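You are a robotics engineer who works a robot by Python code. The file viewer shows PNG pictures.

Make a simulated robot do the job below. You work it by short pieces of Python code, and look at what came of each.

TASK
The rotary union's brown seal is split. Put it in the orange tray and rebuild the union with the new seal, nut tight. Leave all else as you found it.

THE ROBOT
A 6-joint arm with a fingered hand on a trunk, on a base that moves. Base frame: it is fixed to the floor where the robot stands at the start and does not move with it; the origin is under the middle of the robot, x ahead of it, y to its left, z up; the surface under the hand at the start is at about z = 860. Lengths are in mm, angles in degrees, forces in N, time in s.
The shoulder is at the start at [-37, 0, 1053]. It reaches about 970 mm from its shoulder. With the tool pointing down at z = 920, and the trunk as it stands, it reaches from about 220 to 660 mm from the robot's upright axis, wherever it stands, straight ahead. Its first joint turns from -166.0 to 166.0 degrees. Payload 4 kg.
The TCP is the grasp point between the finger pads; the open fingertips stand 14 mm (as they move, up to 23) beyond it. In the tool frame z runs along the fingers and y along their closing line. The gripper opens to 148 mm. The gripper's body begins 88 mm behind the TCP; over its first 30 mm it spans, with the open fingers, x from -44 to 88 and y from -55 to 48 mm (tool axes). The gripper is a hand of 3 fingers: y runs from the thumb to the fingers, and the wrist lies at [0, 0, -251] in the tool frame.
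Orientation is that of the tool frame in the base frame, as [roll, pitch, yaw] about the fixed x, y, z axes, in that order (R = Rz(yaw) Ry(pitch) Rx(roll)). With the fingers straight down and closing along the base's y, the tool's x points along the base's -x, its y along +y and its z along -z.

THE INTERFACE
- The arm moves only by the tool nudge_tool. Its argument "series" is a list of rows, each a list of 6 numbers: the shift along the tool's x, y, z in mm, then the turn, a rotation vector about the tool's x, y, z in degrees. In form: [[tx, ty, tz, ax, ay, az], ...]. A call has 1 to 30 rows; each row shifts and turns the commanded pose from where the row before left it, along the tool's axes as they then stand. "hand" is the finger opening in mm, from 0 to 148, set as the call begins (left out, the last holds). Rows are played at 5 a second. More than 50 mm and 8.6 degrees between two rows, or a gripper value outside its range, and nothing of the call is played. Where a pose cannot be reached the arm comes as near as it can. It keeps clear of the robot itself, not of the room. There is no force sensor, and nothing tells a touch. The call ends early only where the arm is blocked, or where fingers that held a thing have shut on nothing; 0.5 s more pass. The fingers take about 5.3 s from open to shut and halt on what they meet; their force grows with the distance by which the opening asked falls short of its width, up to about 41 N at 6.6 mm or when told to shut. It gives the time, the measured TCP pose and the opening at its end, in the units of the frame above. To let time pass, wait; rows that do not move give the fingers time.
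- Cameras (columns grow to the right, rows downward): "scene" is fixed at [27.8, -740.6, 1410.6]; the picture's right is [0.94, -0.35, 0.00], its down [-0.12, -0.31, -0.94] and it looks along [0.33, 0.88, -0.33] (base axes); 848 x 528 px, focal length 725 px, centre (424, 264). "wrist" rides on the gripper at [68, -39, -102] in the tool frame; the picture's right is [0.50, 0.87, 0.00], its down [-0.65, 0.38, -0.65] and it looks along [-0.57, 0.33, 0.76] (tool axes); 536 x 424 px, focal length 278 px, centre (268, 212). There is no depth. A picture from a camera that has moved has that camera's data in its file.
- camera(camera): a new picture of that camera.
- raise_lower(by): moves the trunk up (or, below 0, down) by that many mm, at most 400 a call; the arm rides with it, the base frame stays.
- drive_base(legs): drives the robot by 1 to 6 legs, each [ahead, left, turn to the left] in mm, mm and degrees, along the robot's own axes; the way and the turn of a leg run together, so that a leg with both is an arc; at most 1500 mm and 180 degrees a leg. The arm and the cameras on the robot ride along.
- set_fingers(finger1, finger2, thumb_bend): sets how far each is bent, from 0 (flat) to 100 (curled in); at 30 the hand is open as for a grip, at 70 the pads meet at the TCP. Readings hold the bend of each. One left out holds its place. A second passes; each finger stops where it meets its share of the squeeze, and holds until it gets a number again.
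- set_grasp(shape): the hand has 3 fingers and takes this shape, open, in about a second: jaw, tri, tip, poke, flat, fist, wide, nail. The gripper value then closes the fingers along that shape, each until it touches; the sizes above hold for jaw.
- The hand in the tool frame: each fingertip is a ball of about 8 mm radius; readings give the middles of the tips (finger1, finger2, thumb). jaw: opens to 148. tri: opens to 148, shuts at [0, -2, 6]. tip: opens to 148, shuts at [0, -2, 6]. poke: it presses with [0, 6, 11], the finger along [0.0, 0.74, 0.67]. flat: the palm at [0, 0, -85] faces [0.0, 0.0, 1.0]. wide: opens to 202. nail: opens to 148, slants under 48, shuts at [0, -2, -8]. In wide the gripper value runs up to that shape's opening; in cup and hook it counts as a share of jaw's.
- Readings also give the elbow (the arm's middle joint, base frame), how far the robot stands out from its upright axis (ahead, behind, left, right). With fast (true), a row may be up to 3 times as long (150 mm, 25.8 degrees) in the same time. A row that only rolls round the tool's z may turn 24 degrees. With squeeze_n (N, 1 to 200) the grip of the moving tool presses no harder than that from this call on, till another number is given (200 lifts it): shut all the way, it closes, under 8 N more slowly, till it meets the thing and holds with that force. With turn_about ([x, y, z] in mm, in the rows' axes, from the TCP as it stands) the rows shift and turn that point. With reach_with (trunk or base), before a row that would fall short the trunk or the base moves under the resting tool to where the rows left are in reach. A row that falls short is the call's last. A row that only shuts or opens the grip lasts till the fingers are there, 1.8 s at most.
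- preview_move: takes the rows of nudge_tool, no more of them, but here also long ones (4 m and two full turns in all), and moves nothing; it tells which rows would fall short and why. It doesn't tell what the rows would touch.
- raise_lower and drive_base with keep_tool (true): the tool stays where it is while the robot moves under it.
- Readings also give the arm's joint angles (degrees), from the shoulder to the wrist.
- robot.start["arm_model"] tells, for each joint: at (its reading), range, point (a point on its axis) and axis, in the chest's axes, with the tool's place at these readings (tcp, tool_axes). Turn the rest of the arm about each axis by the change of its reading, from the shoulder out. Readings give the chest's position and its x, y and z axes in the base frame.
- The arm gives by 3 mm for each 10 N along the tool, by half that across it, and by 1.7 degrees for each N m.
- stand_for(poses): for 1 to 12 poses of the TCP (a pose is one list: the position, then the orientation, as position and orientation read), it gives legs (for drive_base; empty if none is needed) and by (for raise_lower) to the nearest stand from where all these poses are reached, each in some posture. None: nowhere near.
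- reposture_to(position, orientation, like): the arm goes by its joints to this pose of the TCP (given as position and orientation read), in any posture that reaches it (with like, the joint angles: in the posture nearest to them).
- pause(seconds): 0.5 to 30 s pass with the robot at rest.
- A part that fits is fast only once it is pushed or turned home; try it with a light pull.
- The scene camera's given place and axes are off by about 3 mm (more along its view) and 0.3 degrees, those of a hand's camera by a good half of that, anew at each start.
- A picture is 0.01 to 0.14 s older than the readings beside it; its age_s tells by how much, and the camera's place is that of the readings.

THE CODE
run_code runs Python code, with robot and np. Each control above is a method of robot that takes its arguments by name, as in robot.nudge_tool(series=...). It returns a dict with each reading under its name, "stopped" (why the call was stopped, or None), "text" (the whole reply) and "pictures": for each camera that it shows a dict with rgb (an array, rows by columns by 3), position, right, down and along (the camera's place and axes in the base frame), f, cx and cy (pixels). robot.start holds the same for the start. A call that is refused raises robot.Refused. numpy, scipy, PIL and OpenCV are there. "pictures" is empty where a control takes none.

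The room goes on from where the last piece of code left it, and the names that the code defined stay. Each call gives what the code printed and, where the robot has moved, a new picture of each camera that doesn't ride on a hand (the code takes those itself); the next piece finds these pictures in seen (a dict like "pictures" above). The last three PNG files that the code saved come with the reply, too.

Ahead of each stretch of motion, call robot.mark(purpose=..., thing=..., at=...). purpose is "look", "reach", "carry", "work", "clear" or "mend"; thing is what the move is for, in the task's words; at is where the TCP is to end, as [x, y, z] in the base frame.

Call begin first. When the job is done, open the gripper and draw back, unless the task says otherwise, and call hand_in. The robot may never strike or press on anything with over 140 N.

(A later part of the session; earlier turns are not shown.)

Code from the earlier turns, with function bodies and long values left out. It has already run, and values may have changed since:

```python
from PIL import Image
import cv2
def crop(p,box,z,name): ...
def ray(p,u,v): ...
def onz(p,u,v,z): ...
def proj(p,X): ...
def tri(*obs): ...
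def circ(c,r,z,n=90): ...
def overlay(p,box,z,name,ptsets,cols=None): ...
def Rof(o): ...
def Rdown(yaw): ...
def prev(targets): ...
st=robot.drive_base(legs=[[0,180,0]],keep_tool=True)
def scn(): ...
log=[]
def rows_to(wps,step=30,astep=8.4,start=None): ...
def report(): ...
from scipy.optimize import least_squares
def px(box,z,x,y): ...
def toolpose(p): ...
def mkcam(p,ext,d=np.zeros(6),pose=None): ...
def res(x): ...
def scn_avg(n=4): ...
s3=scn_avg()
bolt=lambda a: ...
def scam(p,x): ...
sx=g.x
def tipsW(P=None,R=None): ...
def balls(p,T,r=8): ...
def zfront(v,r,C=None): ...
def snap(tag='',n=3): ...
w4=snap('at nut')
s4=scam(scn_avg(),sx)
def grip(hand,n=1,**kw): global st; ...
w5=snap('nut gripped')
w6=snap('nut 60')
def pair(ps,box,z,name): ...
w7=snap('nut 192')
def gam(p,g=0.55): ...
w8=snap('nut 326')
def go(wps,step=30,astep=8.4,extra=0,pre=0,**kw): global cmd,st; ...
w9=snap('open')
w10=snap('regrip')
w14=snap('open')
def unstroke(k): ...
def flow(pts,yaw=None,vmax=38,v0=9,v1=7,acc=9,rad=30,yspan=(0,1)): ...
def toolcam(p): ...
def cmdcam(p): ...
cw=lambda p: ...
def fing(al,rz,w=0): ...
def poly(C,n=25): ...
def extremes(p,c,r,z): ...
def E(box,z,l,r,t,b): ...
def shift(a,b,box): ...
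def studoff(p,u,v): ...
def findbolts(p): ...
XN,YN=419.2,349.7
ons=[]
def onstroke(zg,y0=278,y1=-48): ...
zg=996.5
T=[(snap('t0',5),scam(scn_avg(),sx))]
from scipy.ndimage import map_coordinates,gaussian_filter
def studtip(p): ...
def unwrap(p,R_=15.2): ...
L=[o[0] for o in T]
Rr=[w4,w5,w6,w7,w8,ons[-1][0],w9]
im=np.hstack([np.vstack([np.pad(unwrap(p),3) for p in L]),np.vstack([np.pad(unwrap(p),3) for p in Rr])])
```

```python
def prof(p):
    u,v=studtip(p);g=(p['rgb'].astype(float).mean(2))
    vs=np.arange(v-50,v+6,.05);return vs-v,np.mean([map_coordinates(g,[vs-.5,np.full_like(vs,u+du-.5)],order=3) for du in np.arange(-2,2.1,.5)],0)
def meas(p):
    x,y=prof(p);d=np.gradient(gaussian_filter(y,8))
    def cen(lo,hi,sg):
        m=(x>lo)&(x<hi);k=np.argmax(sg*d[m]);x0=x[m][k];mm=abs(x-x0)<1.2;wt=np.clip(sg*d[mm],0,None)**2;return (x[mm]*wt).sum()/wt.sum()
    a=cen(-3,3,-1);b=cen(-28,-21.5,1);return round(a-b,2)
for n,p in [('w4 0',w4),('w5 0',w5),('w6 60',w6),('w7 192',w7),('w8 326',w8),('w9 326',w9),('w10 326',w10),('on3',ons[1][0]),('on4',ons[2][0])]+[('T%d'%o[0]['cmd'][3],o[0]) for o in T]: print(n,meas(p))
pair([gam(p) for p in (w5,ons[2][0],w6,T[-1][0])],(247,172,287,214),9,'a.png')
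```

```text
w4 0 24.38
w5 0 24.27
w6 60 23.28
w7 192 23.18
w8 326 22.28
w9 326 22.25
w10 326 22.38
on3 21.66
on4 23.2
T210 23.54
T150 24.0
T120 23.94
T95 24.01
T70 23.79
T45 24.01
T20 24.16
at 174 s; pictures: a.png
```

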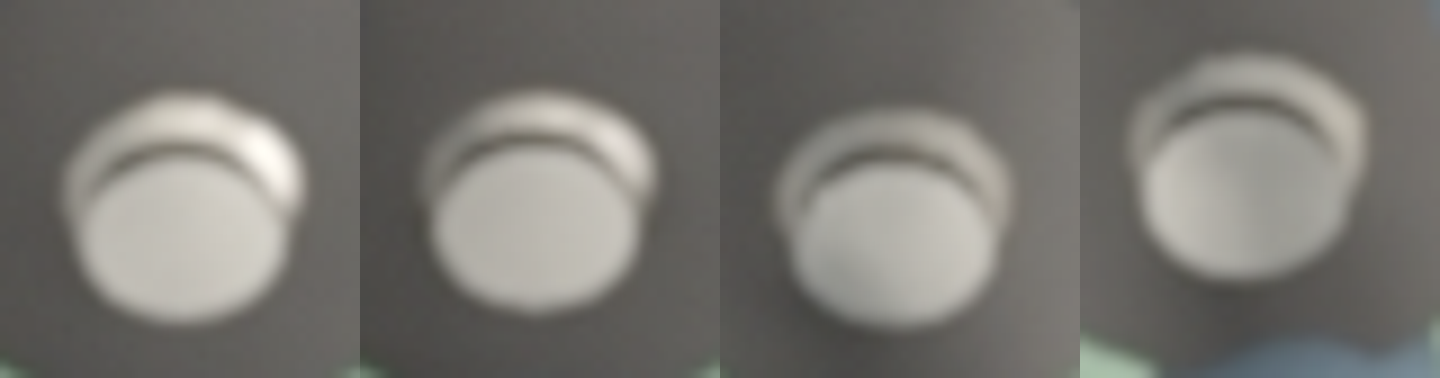

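```python
robot.mark(purpose='work',thing='nut (tighten)',at=[XN,YN,996])
zg=996.0
go([[XN,YN,zg,28]],pre=1,hand=42)
wJ=snap('open before last',8)
go([[XN,YN,zg,28]],hand=0,squeeze_n=200);print(st['fingertips'])
F=[snap('f',8)]
for y in (24,20,16):
    go([[XN,YN,zg,y]],astep=2);print(st['fingertips'],'j7 lag',round(114.2-y-st['joint angles'][6],1))
    F.append(snap('f',8))
    if st['stopped']: break
Image.fromarray(cv2.resize(np.vstack([np.pad(unwrap(p),3) for p in [wJ]+F]),None,fx=1.5,fy=1.5)).save('a.png')
print([meas(p) for p in [wJ]+F])
pair([gam(p,.45) for p in F],(230,135,305,225),5,'b.png')
```

```text
t 176.0 cmd [419.2 349.7 996.   28. ] err [-0.2 -0.5 -1. ] rot [-0.18 -0.09  0.1 ] w 41.8 j7 86.5 stop None
t 177.5 cmd [419.2 349.7 996.   28. ] err [-0.5  0.  -0.7] rot [-0.14  0.04  0.  ] w 26.7 j7 86.6 stop None
[[17.3, 9.8, 5.2], [-18.9, 10.1, 4.9], [0.7, -19.9, 4.7]]
t 178.4 cmd [419.2 349.7 996.   24. ] err [-0.9  0.  -1.1] rot [0.1  0.26 0.3 ] w 27.0 j7 90.1 stop None
[[17.2, 9.6, 4.7], [-16.9, 11.4, 4.9], [0.7, -19.9, 4.7]] j7 lag 0.1
t 179.2 cmd [419.2 349.7 996.   20. ] err [-0.8  0.5 -1.5] rot [-0.03  0.09  0.3 ] w 27.2 j7 94.2 stop None
[[18.0, 9.6, 5.0], [-16.0, 12.3, 4.8], [0.7, -19.9, 4.7]] j7 lag 0.0
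t 179.9 cmd [419.2 349.7 996.   16. ] err [-0.7  0.5 -1.5] rot [0.16 0.15 0.6 ] w 27.2 j7 97.6 stop None
[[16.8, 9.2, 5.2], [-15.2, 10.0, 5.5], [0.7, -19.9, 4.7]] j7 lag 0.6
[np.float64(23.92), np.float64(23.98), np.float64(23.93), np.float64(23.75), np.float64(23.87)]
at 180 s; pictures: scene, a.png, b.png
```

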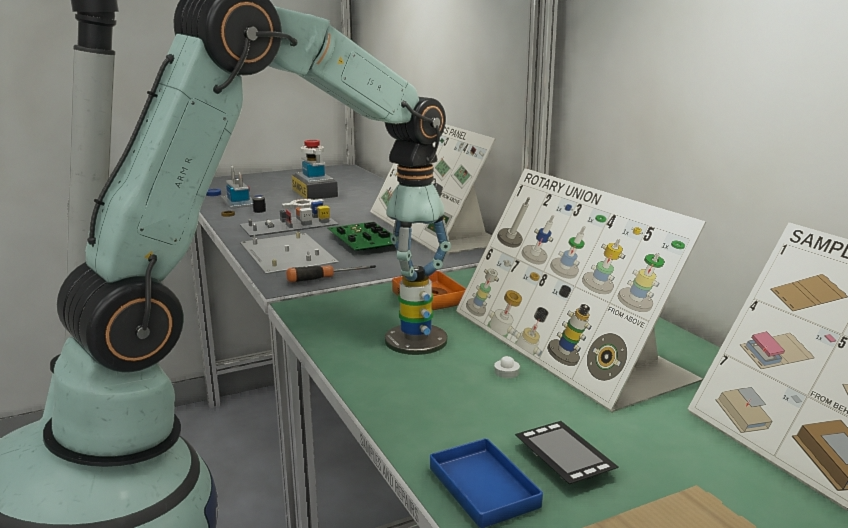

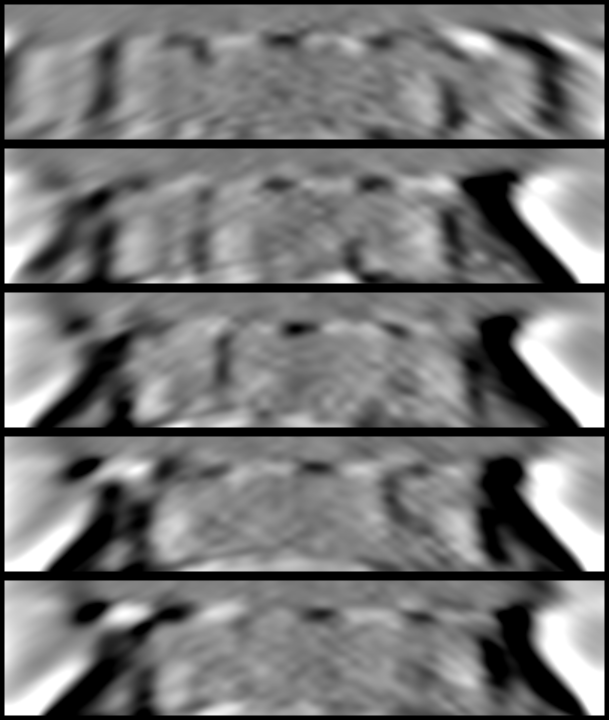

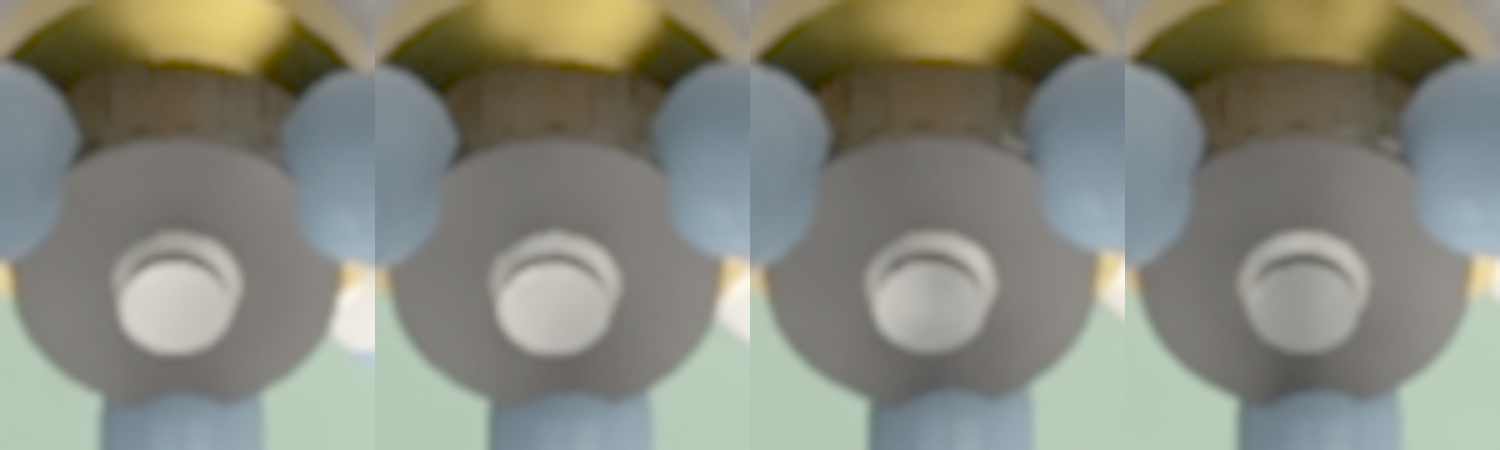

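```python
for y in (10,4,-2,-8):
    go([[XN,YN,zg,y]],astep=3);print(st['fingertips'],'j7 lag',round(114.2-y-st['joint angles'][6],1))
    F.append(snap('f',8))
    if st['stopped'] or log[-1][2][2]>2.2: break
Image.fromarray(cv2.resize(np.vstack([np.pad(unwrap(p),3) for p in F[2:]]),None,fx=1.5,fy=1.5)).save('a.png')
print([meas(p) for p in F])
pair([gam(p,.45) for p in F[-4:]],(230,135,305,225),5,'b.png')
```

```text
t 180.5 cmd [419.2 349.7 996.   10. ] err [-0.7  0.5 -1.5] rot [0.26 0.25 0.7 ] w 27.2 j7 103.4 stop None
[[16.8, 9.2, 5.2], [-15.2, 10.0, 5.5], [0.7, -19.9, 4.7]] j7 lag 0.8
t 181.7 cmd [419.2 349.7 996.    4. ] err [-0.5  0.4 -1.4] rot [0.3  0.02 0.7 ] w 27.2 j7 109.6 stop None
[[16.8, 9.2, 5.2], [-17.5, 9.8, 4.7], [0.7, -19.9, 4.7]] j7 lag 0.6
t 182.9 cmd [419.2 349.7 996.   -2. ] err [-0.6  0.4 -1.4] rot [ 0.3  -0.01  0.7 ] w 27.2 j7 115.5 stop None
[[16.8, 9.2, 5.2], [-17.5, 9.8, 4.7], [0.7, -19.9, 4.7]] j7 lag 0.7
t 183.6 cmd [419.2 349.7 996.   -8. ] err [-0.7  0.4 -1.3] rot [0.42 0.15 0.9 ] w 27.2 j7 121.1 stop None
[[16.8, 9.2, 5.2], [-16.7, 10.3, 5.1], [0.7, -19.9, 4.7]] j7 lag 1.1
[np.float64(23.98), np.float64(23.93), np.float64(23.75), np.float64(23.87), np.float64(24.0), np.float64(23.91), np.float64(24.01), np.float64(24.1)]
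at 184 s; pictures: scene, a.png, b.png
```

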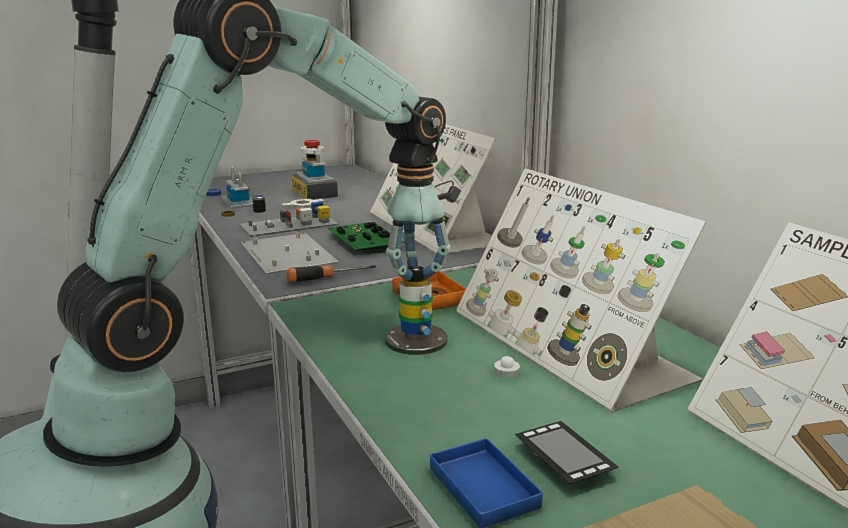

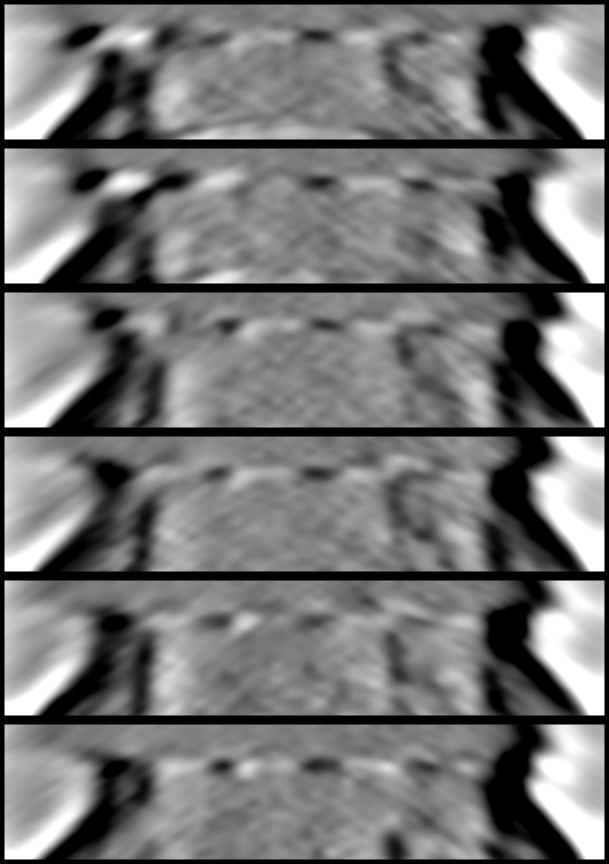

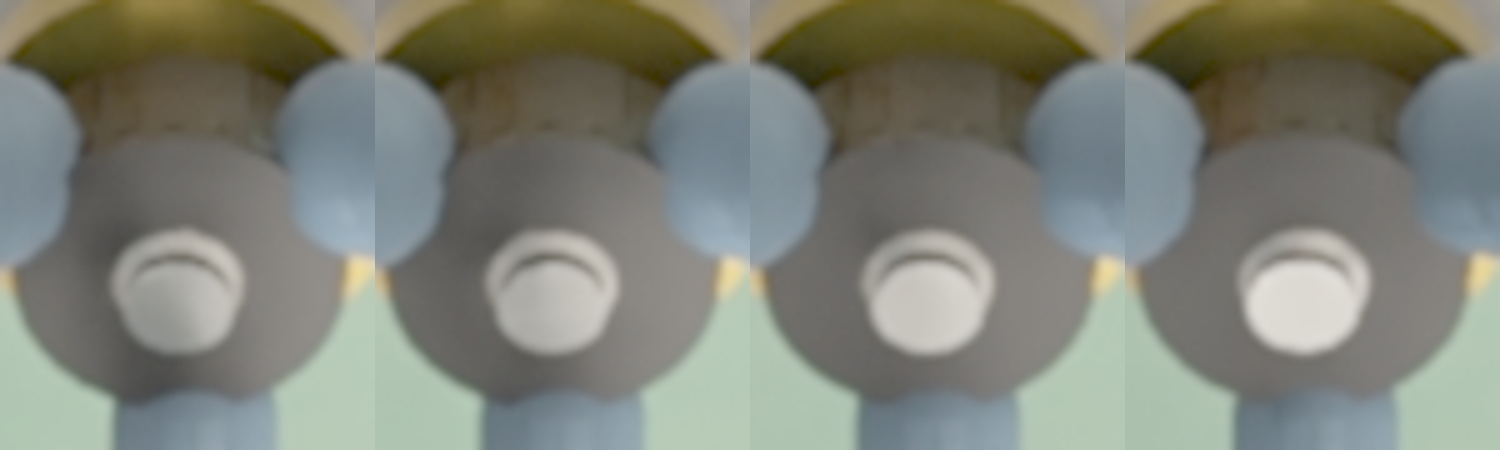

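```python
n0=len(F)-1
for y in (-18,-28,-38):
    go([[XN,YN,zg,y]],astep=4);print(st['fingertips'],'j7 lag',round(114.2-y-st['joint angles'][6],1))
    F.append(snap('f',8))
    if st['stopped'] or log[-1][2][2]>1.8 or log[-1][2][2]<0.45: break
Image.fromarray(cv2.resize(np.vstack([np.pad(unwrap(p),3) for p in F[n0:]]),None,fx=1.5,fy=1.5)).save('a.png')
print([meas(p) for p in F[n0:]])
pair([gam(p,.45) for p in F[-4:]],(230,135,305,225),5,'b.png')
sK=scam(scn_avg(),sx);pair([s3,sK],(380,250,455,360),7,'c.png')
```

```text
t 184.5 cmd [419.2 349.7 996.  -18. ] err [-0.9  0.5 -1.2] rot [0.13 0.07 1.  ] w 26.9 j7 131.4 stop None
[[18.6, 8.4, 5.7], [-15.7, 10.9, 5.6], [0.7, -19.9, 4.7]] j7 lag 0.8
t 185.4 cmd [419.2 349.7 996.  -28. ] err [-0.8  0.7 -1.2] rot [ 0.18 -0.09  1.4 ] w 26.9 j7 141.0 stop None
[[18.6, 8.4, 5.7], [-15.7, 12.5, 5.3], [0.7, -19.9, 4.7]] j7 lag 1.2
t 186.5 cmd [419.2 349.7 996.  -38. ] err [-0.8  0.9 -1.2] rot [ 0.32 -0.24  1.3 ] w 26.9 j7 151.1 stop None
[[18.6, 8.4, 5.7], [-15.7, 12.5, 5.3], [0.7, -19.9, 4.7]] j7 lag 1.1
[np.float64(24.1), np.float64(24.18), np.float64(24.03), np.float64(24.3)]
at 186 s; pictures: scene, a.png, b.png, c.png
```

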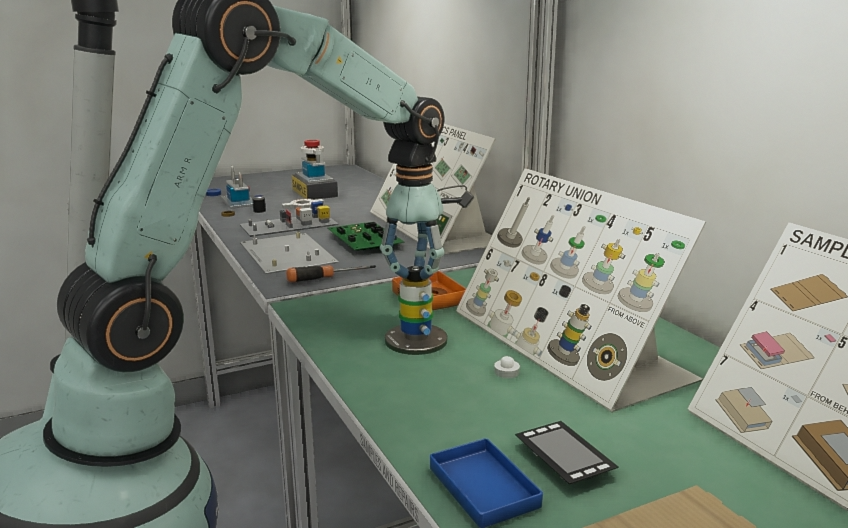

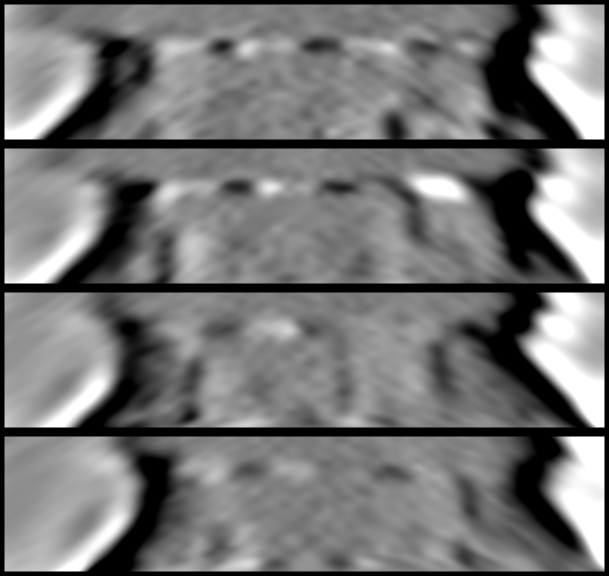

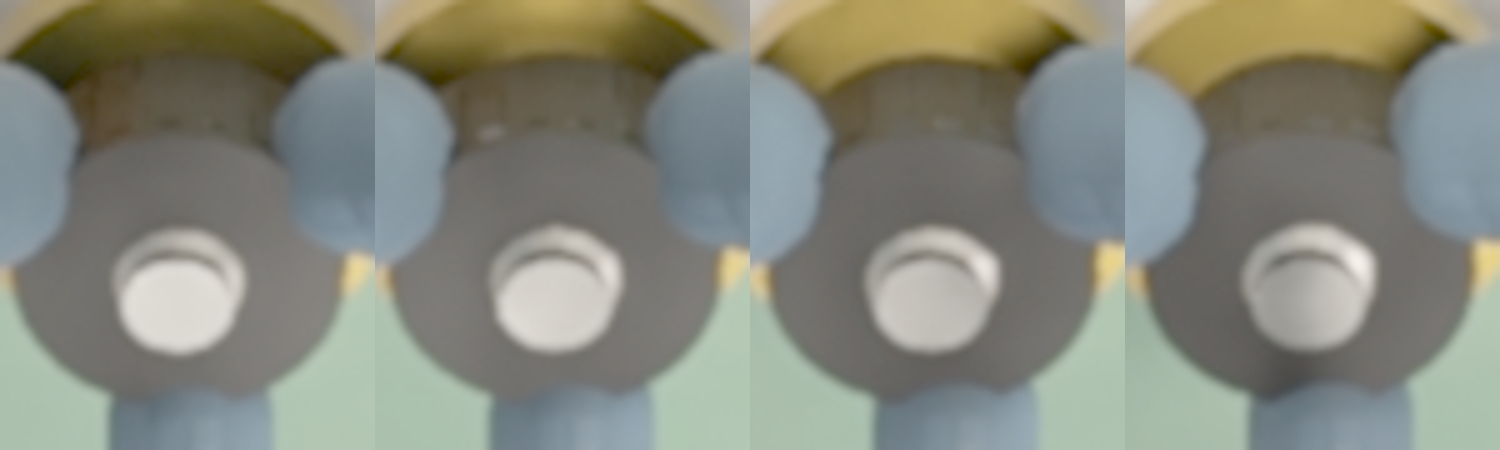

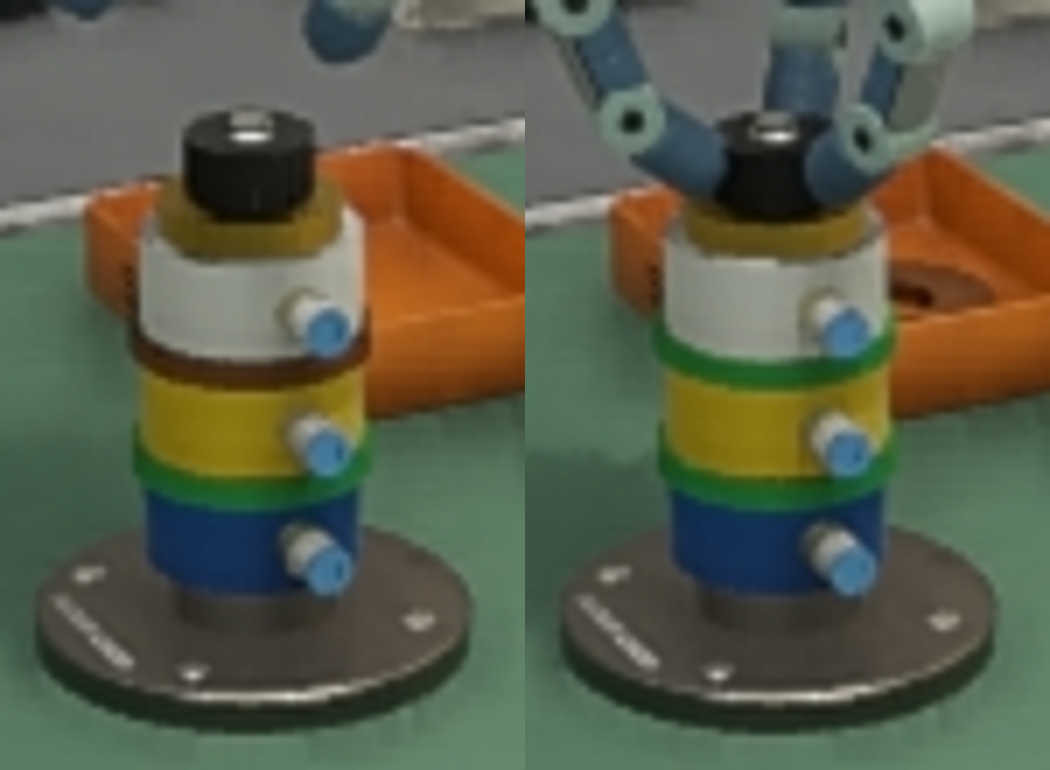

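```python
go([[XN,YN,zg,-48]],astep=4)
F.append(snap('f',8));n0=len(F)-2
robot.mark(purpose='work',thing='nut (tighten)',at=[XN,YN,995.6])
zg=995.6
go([[XN,YN,zg,-40],[XN,YN,zg,12]],astep=18,pre=1,hand=42)
F.append(snap('open',8))
go([[XN,YN,zg,12]],hand=0,squeeze_n=200);print(st['fingertips'])
for y in (2,-6,-14):
    go([[XN,YN,zg,y]],astep=4);print(st['fingertips'],'j7 lag',round(114.2-y-st['joint angles'][6],1))
    F.append(snap('f',8))
    if st['stopped'] or log[-1][2][2]>2.2: break
Image.fromarray(cv2.resize(np.vstack([np.pad(unwrap(p),3) for p in F[n0:]]),None,fx=1.5,fy=1.5)).save('a.png')
print([meas(p) for p in F[n0:]])
pair([gam(p,.45) for p in F[-4:]],(230,135,305,225),5,'b.png')
```

```text
t 187.6 cmd [419.2 349.7 996.  -48. ] err [ 2.1 -2.2  0. ] rot [0.01 0.14 1.2 ] w 26.3 j7 161.0 stop None
t 189.7 cmd [419.2 349.7 995.6  12. ] err [-0.5 -0.5  2.1] rot [-0.08 -0.12  0.2 ] w 42.8 j7 102.6 stop None
t 191.1 cmd [419.2 349.7 995.6  12. ] err [-0.2 -0.5  0.4] rot [-0.27 -0.16 -0.1 ] w 26.2 j7 102.7 stop None
[[15.5, 10.7, 4.7], [-17.1, 11.7, 4.2], [0.1, -20.2, 4.7]]
t 192.0 cmd [419.2 349.7 995.6   2. ] err [0.1 0.  0.1] rot [0.2  0.01 0.5 ] w 26.3 j7 111.9 stop None
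[[18.3, 8.3, 5.2], [-16.5, 11.9, 5.3], [0.1, -20.2, 4.7]] j7 lag 0.3
t 192.7 cmd [419.2 349.7 995.6  -6. ] err [-0.2  0.1  0.1] rot [0.01 0.1  0.5 ] w 26.2 j7 119.8 stop None
[[18.8, 5.1, 5.5], [-13.8, 14.3, 5.2], [0.1, -20.2, 4.7]] j7 lag 0.4
t 193.6 cmd [419.2 349.7 995.6 -14. ] err [-1.5  0.4  1.3] rot [0.34 0.13 1.2 ] w 26.2 j7 127.1 stop None
[[18.6, 5.0, 5.3], [-12.9, 15.5, 3.8], [0.1, -20.2, 4.7]] j7 lag 1.1
[np.float64(24.3), np.float64(23.38), np.float64(23.44), np.float64(24.02), np.float64(24.06), np.float64(24.11)]
at 194 s; pictures: scene, a.png, b.png
```

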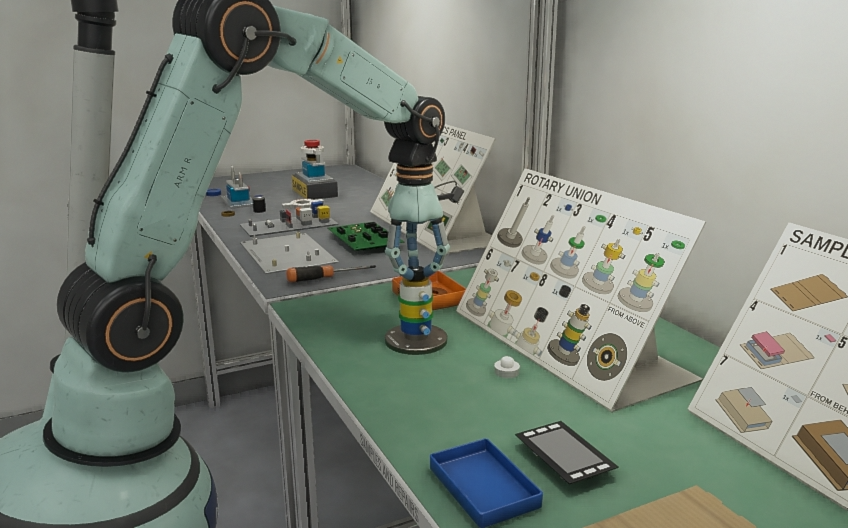

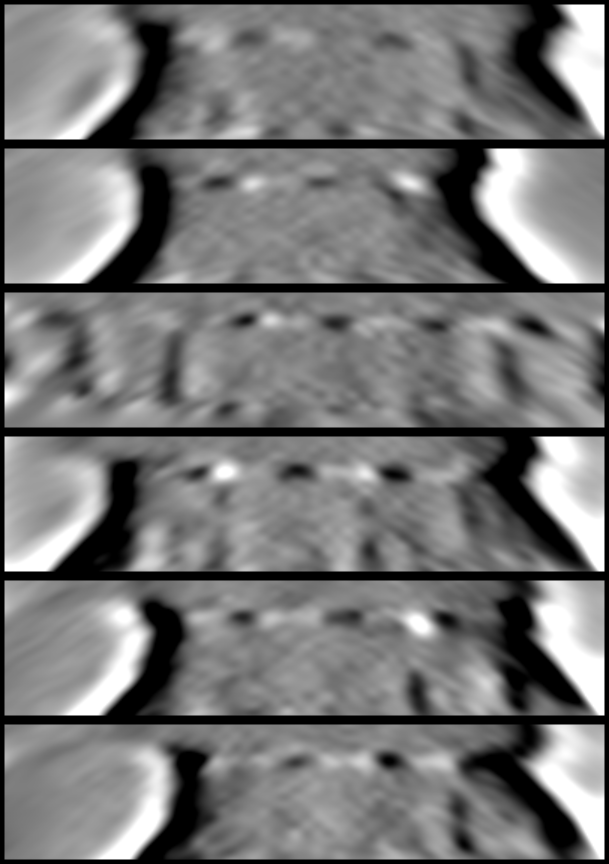

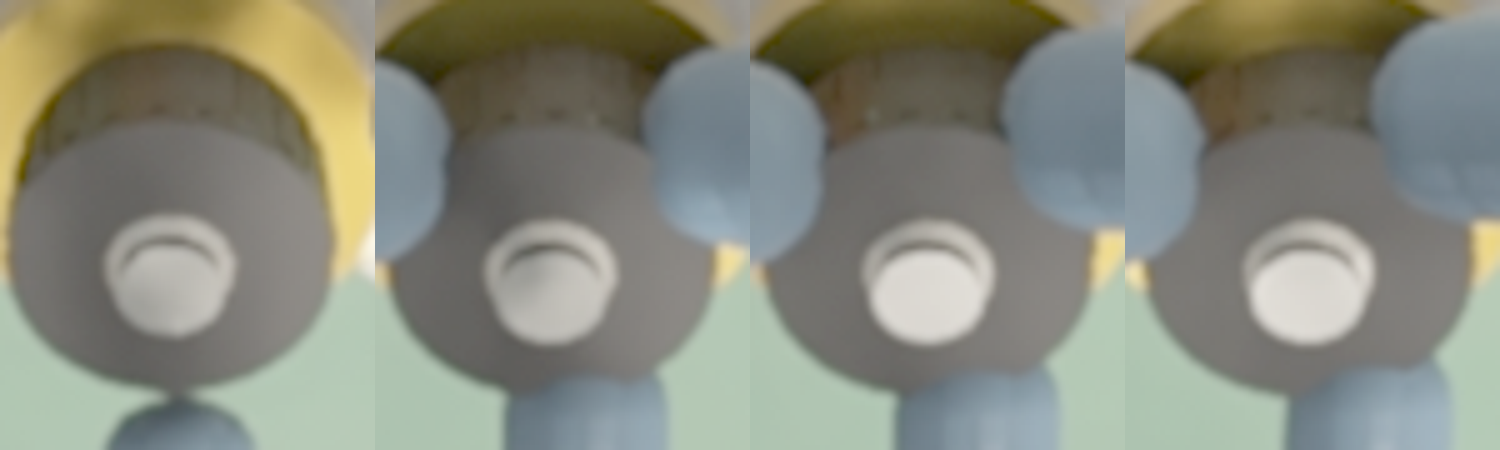

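```python
sL=scam(scn_avg(8),sx)
print('base shift px',shift(s3,sL,(382,325,452,358)),shift(sK,sL,(382,325,452,358)))
for p in (w4,w5,F[0],F[-6],F[-5],F[-4],F[-1]):
    u,v=studtip(p);print(p['cmd'],round(u,1),round(v,1),[(o[0],o[3]) for o in findbolts(p) if o[4]>22], np.round(np.array(p['r_position'])-p['cmd'][:3],1))
pair([s3,sK,sL],(380,250,455,360),6,'c.png')
print(st['text'])
```

```text
base shift px (array([-0.  ,  0.02], dtype=float32), 0.9979042921722837) (array([-0.02,  0.01], dtype=float32), 0.9987967548606604)
[418.3 349.8 994.5 -48. ] 266.5 205.6 [(45, array([ 1.36, -1.54])), (315, array([ 1.56, -0.68]))] [-0.4  0.6 -1.8]
[419.3 349.6 996.  -48. ] 267.5 207.4 [(45, array([-0.44, -1.39])), (225, array([3.4 , 0.52])), (315, array([-1.38, -0.58]))] [ 0.1  0.2 -0.9]
[419.2 349.7 996.   28. ] 264.9 205.5 [(45, array([-0.51, -0.71]))] [-0.5  0.  -0.7]
[419.2 349.7 996.  -38. ] 267.6 204.4 [(45, array([-0.04, -2.47])), (225, array([-1.94,  2.84])), (315, array([-0.59, -1.74]))] [-0.8  0.9 -1.2]
[419.2 349.7 996.  -48. ] 263.4 208.5 [(45, array([-0.76,  0.45])), (225, array([1.53, 3.15])), (315, array([-2.05,  1.01]))] [ 2.1 -2.2  0. ]
[419.2 349.7 995.6  12. ] 265.0 201.9 [(45, array([-0.03,  0.12]))] [-0.5 -0.5  2.1]
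[419.2 349.7 995.6 -14. ] 266.6 203.5 [(45, array([ 1.18, -2.75])), (315, array([ 0.22, -1.25]))] [-1.5  0.4  1.3]
clock: 193.6
position: [417.7, 350.1, 996.9]
orientation: [-179.7, 0.2, -12.8]
gripper_width: 26.2
shape: jaw
bend: [64.0, 65.0, 63.0]
fingertips: [[18.6, 5.0, 5.3], [-12.9, 15.5, 3.8], [0.1, -20.2, 4.7]]
joint angles: [-22.5, 11.4, 0.0, 99.6, -4.2, 59.5, 127.1]
elbow: [128.5, 221.4, 1391.9]
joints allow a turn about the tool's z of: [40.0, -300.0]
trunk travel left (down, up): [-205.0, 112.0]
robot x, y, heading: [0.0, 177.1, -0.1]
stands out: [521.0, 308.0, 345.0, 260.0]
chest position: [-66.9, 177.8, 1059.2]
chest axes: [[0.9842, 0.0, -0.1769], [0.0, 1.0, -0.0002], [0.1769, 0.0002, 0.9842]]
at 194 s; pictures: c.png
```

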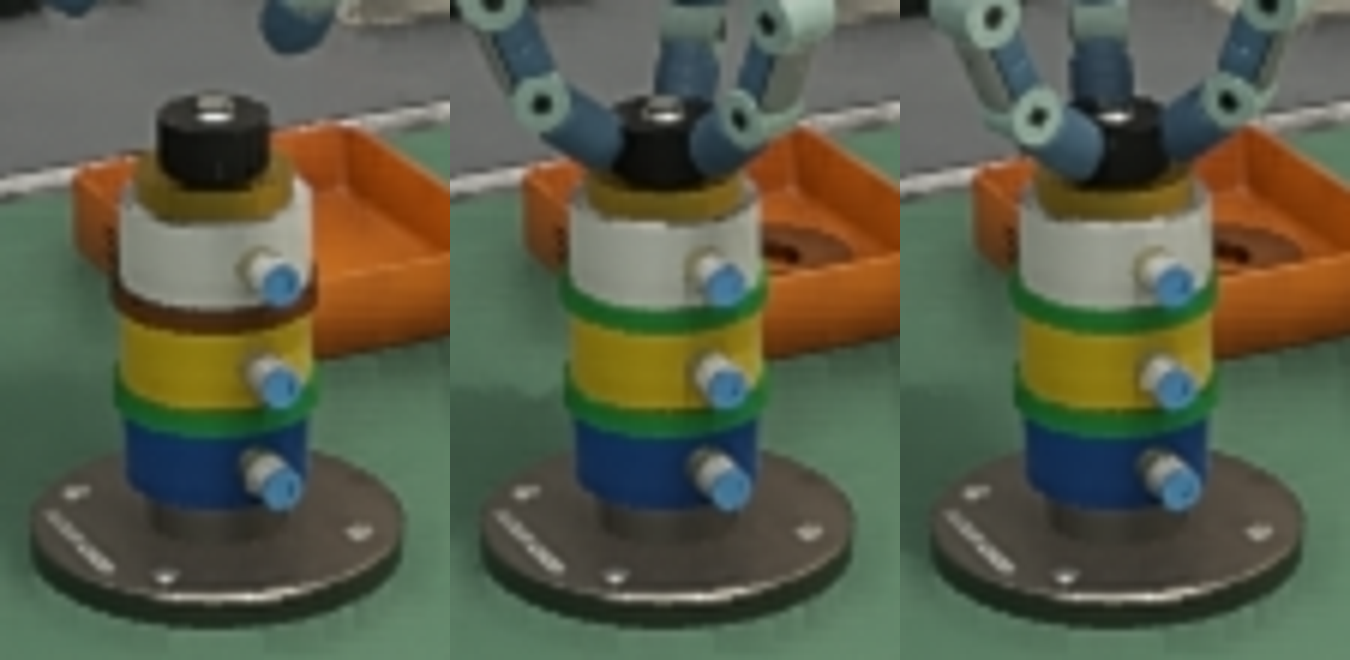

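```python
n0=len(F)-1
for y in (-20,-26):
    go([[XN,YN,zg,y]],astep=3);print(st['fingertips'],'j7 lag',round(114.2-y-st['joint angles'][6],1))
    F.append(snap('f',8))
    if st['stopped'] or log[-1][2][2]>2.2 or log[-1][2][2]<0.6: break
Image.fromarray(cv2.resize(np.vstack([np.pad(unwrap(p),3) for p in F[n0:]]),None,fx=1.5,fy=1.5)).save('a.png')
print([meas(p) for p in F[n0:]],[np.round(studtip(p),1) for p in F[n0:]])
pair([gam(p,.45) for p in F[n0:]],(230,135,305,225),5,'b.png')
```

```text
t 194.5 cmd [419.2 349.7 995.6 -20. ] err [ 1.4 -0.4  1.2] rot [-0.09  0.03  0.8 ] w 26.2 j7 133.7 stop None
[[17.0, 4.1, 2.7], [-14.8, 16.1, 5.5], [0.0, -18.6, 5.1]] j7 lag 0.5
t 195.4 cmd [419.2 349.7 995.6 -26. ] err [ 1.7 -0.1  1.2] rot [-0.09  0.27  0.8 ] w 26.1 j7 139.5 stop None
[[15.5, 3.1, 3.9], [-12.3, 17.6, 4.1], [0.2, -19.1, 4.3]] j7 lag 0.7
[np.float64(24.11), np.float64(23.99), np.float64(23.91)] [array([266.6, 203.5]), array([263. , 208.4]), array([264.2, 209.4])]
at 195 s; pictures: scene, a.png, b.png
```

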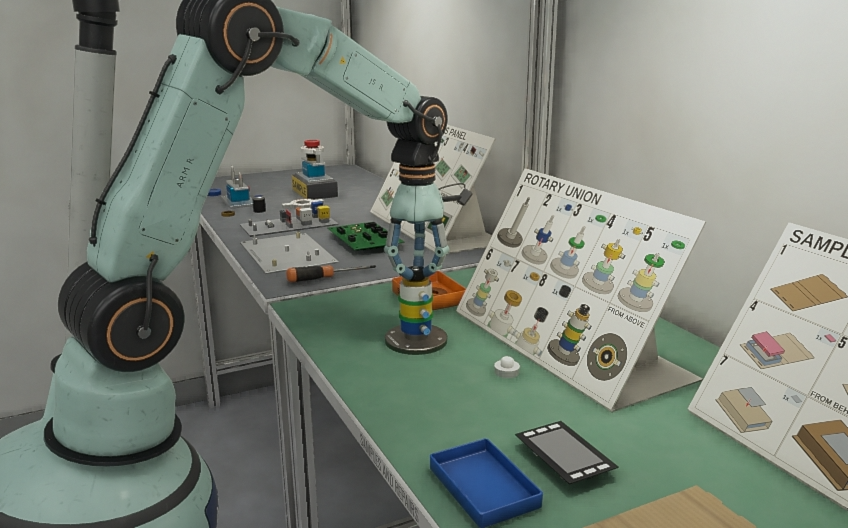

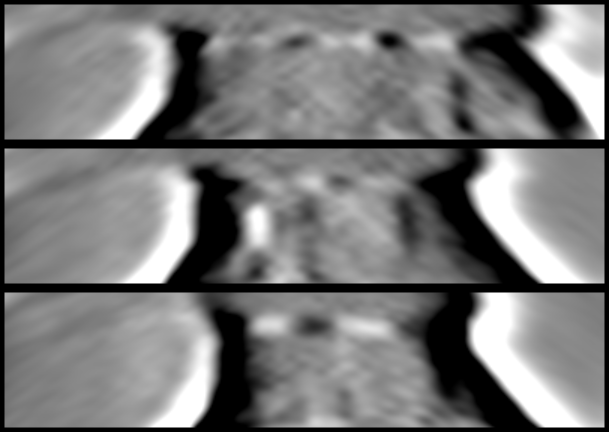

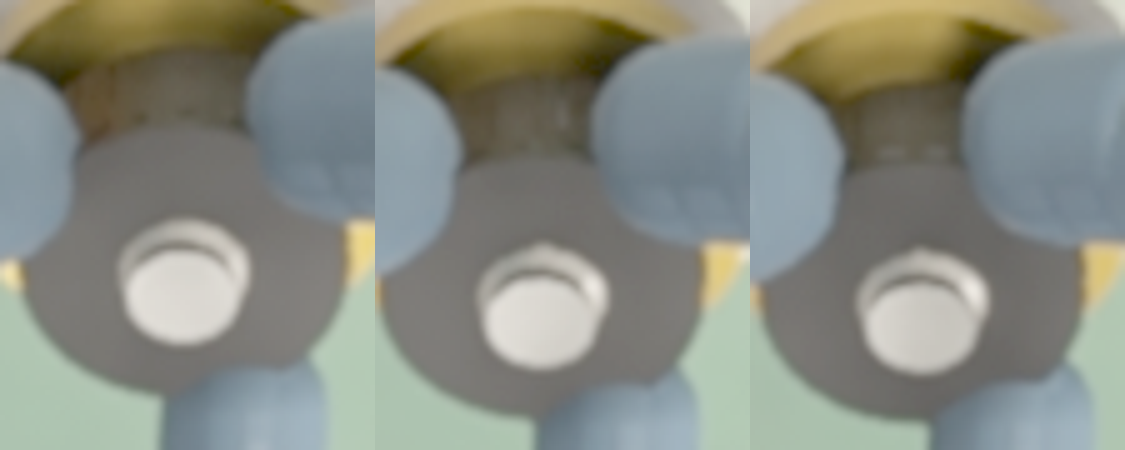

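```python
robot.mark(purpose='work',thing='nut (tighten)',at=[XN,YN,994])
zg=993.6
go([[XN,YN,zg,-18],[XN,YN,zg,-10]],pre=1,hand=42)
F.append(snap('open',8));n0=len(F)-1;print(studtip(F[-1]));sM=scam(scn_avg(8),sx)
assert 204<studtip(F[-1])[1]<211
go([[XN,YN,zg,-10]],hand=0,squeeze_n=200);print(st['fingertips'])
for y in (-22,-29,-36):
    go([[XN,YN,zg,y]],astep=4);print(st['fingertips'],'j7 lag',round(114.2-y-st['joint angles'][6],1))
    F.append(snap('f',8))
    if st['stopped'] or log[-1][2][2]>2.2: break
Image.fromarray(cv2.resize(np.vstack([np.pad(unwrap(p),3) for p in F[n0:]]),None,fx=1.5,fy=1.5)).save('a.png')
print([meas(p) for p in F[n0:]],[np.round(studtip(p),1) for p in F[n0:]])
pair([gam(p,.45) for p in F[n0:]],(230,135,305,225),5,'b.png')
```

```text
t 197.6 cmd [419.2 349.7 993.6 -10. ] err [-0.2  0.  -0.4] rot [-0.18  0.13  0.1 ] w 42.3 j7 124.5 stop None
(np.float64(265.3472875509564), np.float64(208.125))
t 199.1 cmd [419.2 349.7 993.6 -10. ] err [-0.2 -0.1 -0.4] rot [-0.54 -0.21  0.2 ] w 28.3 j7 125.2 stop None
[[19.3, 11.5, 7.0], [-17.4, 11.0, 5.3], [0.5, -21.8, 5.4]]
t 200.2 cmd [419.2 349.7 993.6 -22. ] err [ 0.1 -1.4 -1.9] rot [-0.48 -0.67  0.7 ] w 28.9 j7 136.5 stop None
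[[21.3, 7.5, 6.1], [-16.2, 12.8, 4.3], [-0.7, -20.4, 3.7]] j7 lag -0.3
t 201.9 cmd [419.2 349.7 993.6 -29. ] err [ 0.4 -1.6 -1.9] rot [-0.25 -0.66  0.9 ] w 28.9 j7 143.2 stop None
[[20.3, 7.2, 6.1], [-16.7, 14.5, 5.0], [-0.7, -20.4, 3.7]] j7 lag 0.0
t 202.8 cmd [419.2 349.7 993.6 -36. ] err [ 0.6 -1.1 -1.8] rot [-0.6  -0.68  1.7 ] w 28.3 j7 149.6 stop None
[[21.8, 6.1, 5.8], [-19.5, 6.4, 4.8], [-0.1, -19.2, 3.9]] j7 lag 0.6
[np.float64(24.32), np.float64(24.12), np.float64(24.4), np.float64(24.05)] [array([265.3, 208.1]), array([264.4, 209.6]), array([264.1, 210.4]), array([266.7, 210.5])]
at 203 s; pictures: scene, a.png, b.png
```

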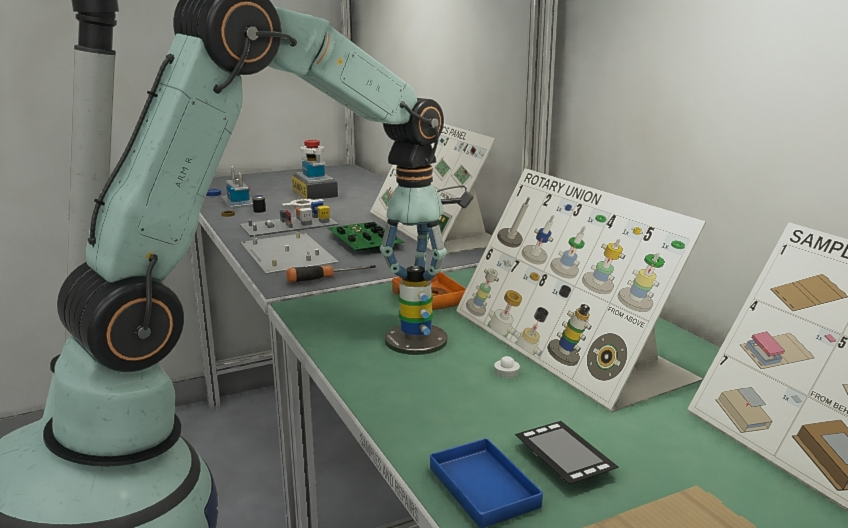

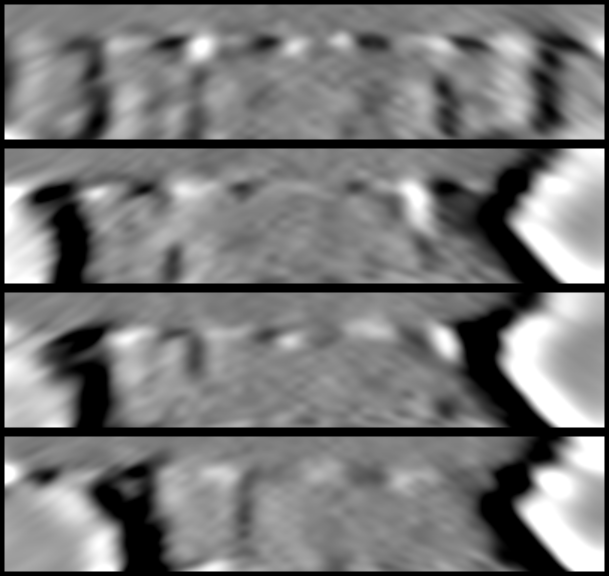

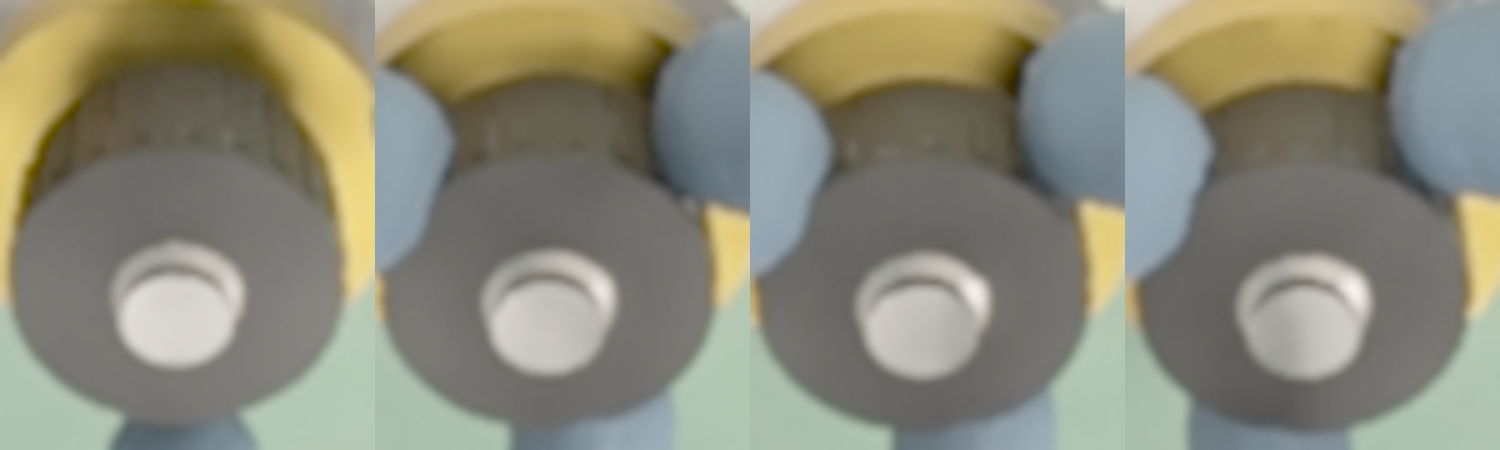

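```python
zg=995.6
robot.mark(purpose='work',thing='nut (tighten)',at=[XN,YN,zg])
go([[XN,YN,zg,-28],[XN,YN,zg,0]],astep=15,pre=1,hand=42)
F.append(snap('open',8));print(studtip(F[-1]),meas(F[-1]),studtip(wJ));sN=scam(scn_avg(8),sx)
pair([s3,sN],(380,250,530,390),4,'c.png')
pair([s4,sN],(398,258,434,294),18,'a.png')
Image.fromarray(cv2.resize(np.vstack([np.pad(unwrap(p),3) for p in (F[-5],F[-1])]),None,fx=1.5,fy=1.5)).save('b.png')
```

```text
t 205.2 cmd [419.2 349.7 995.6   0. ] err [ 0.7 -0.3  0.8] rot [ 0.  -0.1  0. ] w 41.2 j7 114.5 stop None
(np.float64(265.6158426741393), np.float64(205.5)) 23.87 (np.float64(263.6170851528384), np.float64(204.375))
at 205 s; pictures: scene, c.png, a.png, b.png
```

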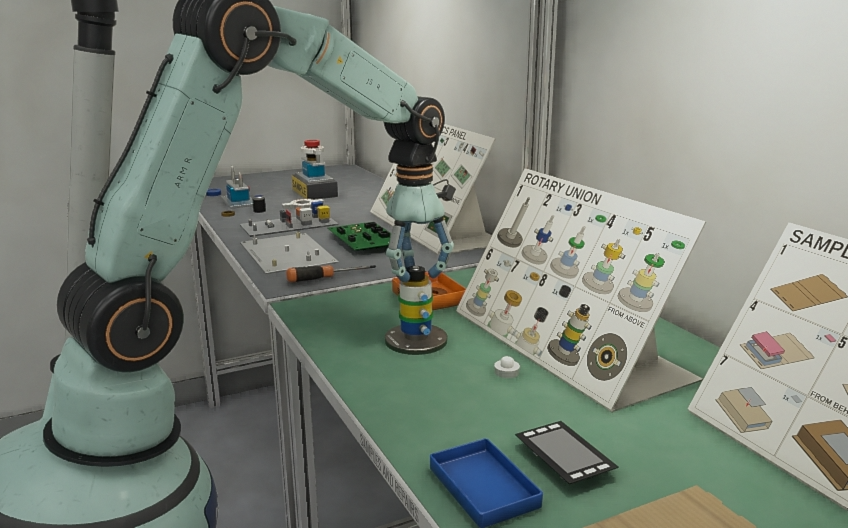

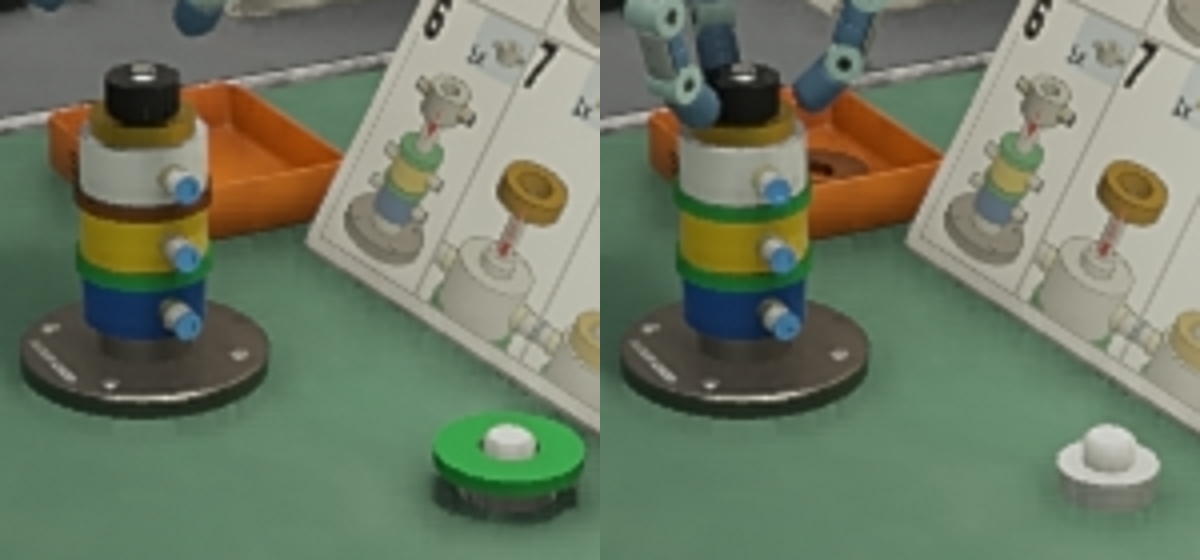

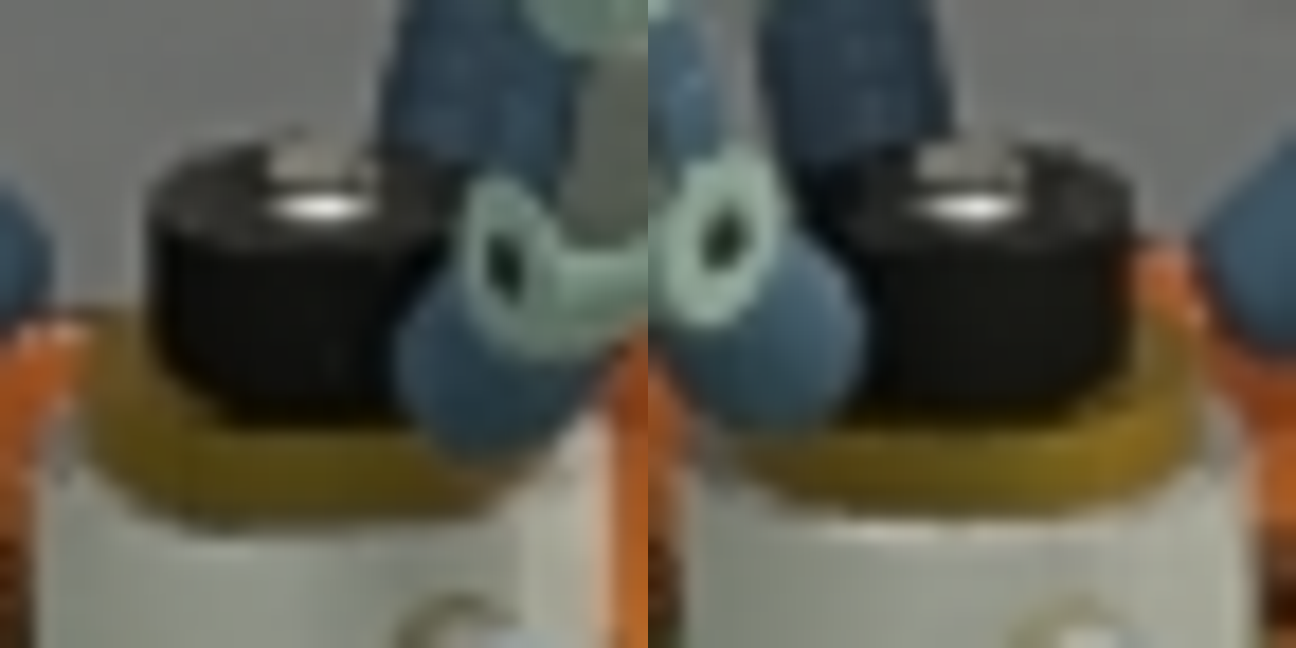

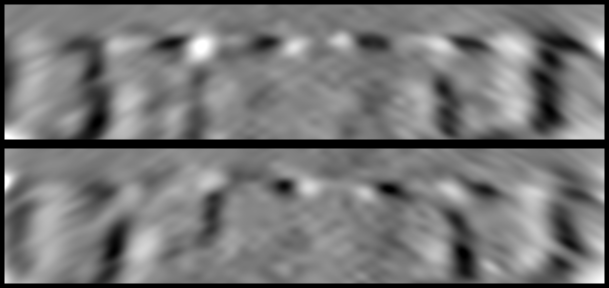

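```python
def edgepts(p,c,C,r,z,angs,sg,hw=3.0):
    g=p['rgb'].astype(float).mean(2);az=p['cmd'][3]+30;out=[]
    for a in np.radians(az+np.array(angs,float)):
        e=np.array([np.cos(a),np.sin(a),0]);t=np.array([-e[1],e[0],0]);X=np.r_[C,z]+r*e
        q=proj(c,X);tt=proj(c,X+.1*t)-q;n=np.array([tt[1],-tt[0]]);n/=np.linalg.norm(n)
        if n@(proj(c,X+e)-q)<0:n=-n
        s_=np.arange(-hw-3,hw+3,.05);y=map_coordinates(g,[q[1]+s_*n[1]-.5,q[0]+s_*n[0]-.5],order=1);y=gaussian_filter(y,10);d=sg*np.gradient(y)
        m=abs(s_)<hw;x0=s_[m][np.argmax(d[m])];mm=abs(s_-x0)<1.6;wt=np.clip(d[mm],0,None)**2
        out.append(q+n*(s_[mm]*wt).sum()/wt.sum())
    return np.array(out)
def nutz(p):
    c=cmdcam(p);az=np.radians(p['cmd'][3]+30);u,v=studtip(p)
    C=onz(c,u,v,996.3)[:2]+5.2*np.array([np.cos(az),np.sin(az)])
    for it in range(2):
        Et=edgepts(p,c,C,5.2,996.3,np.arange(110,251,5),-1,2)
        Q=np.array([onz(c,*e,996.3)[:2] for e in Et]);C=least_squares(lambda x:np.linalg.norm(Q-x,axis=1)-5.2,C).x
    return c,C
def nutfit(p,z0):
    c,C=nutz(p);out=[]
    for angs in (np.arange(125,160,2),np.arange(200,236,2)):
        En=edgepts(p,c,C,15.4,z0,angs,1,2.5)
        r=least_squares(lambda x:np.array([np.linalg.norm(onz(c,*e,x[0])[:2]-C)-15.4 for e in En]),[z0],loss='soft_l1',f_scale=.1);out.append(r.x[0])
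    return np.round(out,2),round(np.mean(out),2)
opens=[p for p in F if p['tag']=='open']
for n,p,z0 in [('first',w4,993.3),('first gripped',w5,993.3),('+56',w6,993.5),('+326',w9,994.6),('+652',w14,996),('before last 60',wJ,993.5)]+[('now%d'%i,p,993.3) for i,p in enumerate(opens)]: print(n,nutfit(p,z0))
for p in (w4,wJ,opens[0],opens[1],opens[2]): pass
pair([w4,opens[1],opens[2]],(180,50,360,230),3,'a.png')
```

```text
first (array([993.3 , 993.27]), np.float64(993.28))
first gripped (array([993.33, 993.42]), np.float64(993.37))
+56 (array([993.82, 993.79]), np.float64(993.8))
+326 (array([994.8 , 994.82]), np.float64(994.81))
+652 (array([996.46, 996.44]), np.float64(996.45))
before last 60 (array([993.17, 993.17]), np.float64(993.17))
now0 (array([992.9 , 992.88]), np.float64(992.89))
now1 (array([993.04, 993.  ]), np.float64(993.02))
now2 (array([993.  , 993.11]), np.float64(993.06))
at 205 s; pictures: a.png
```

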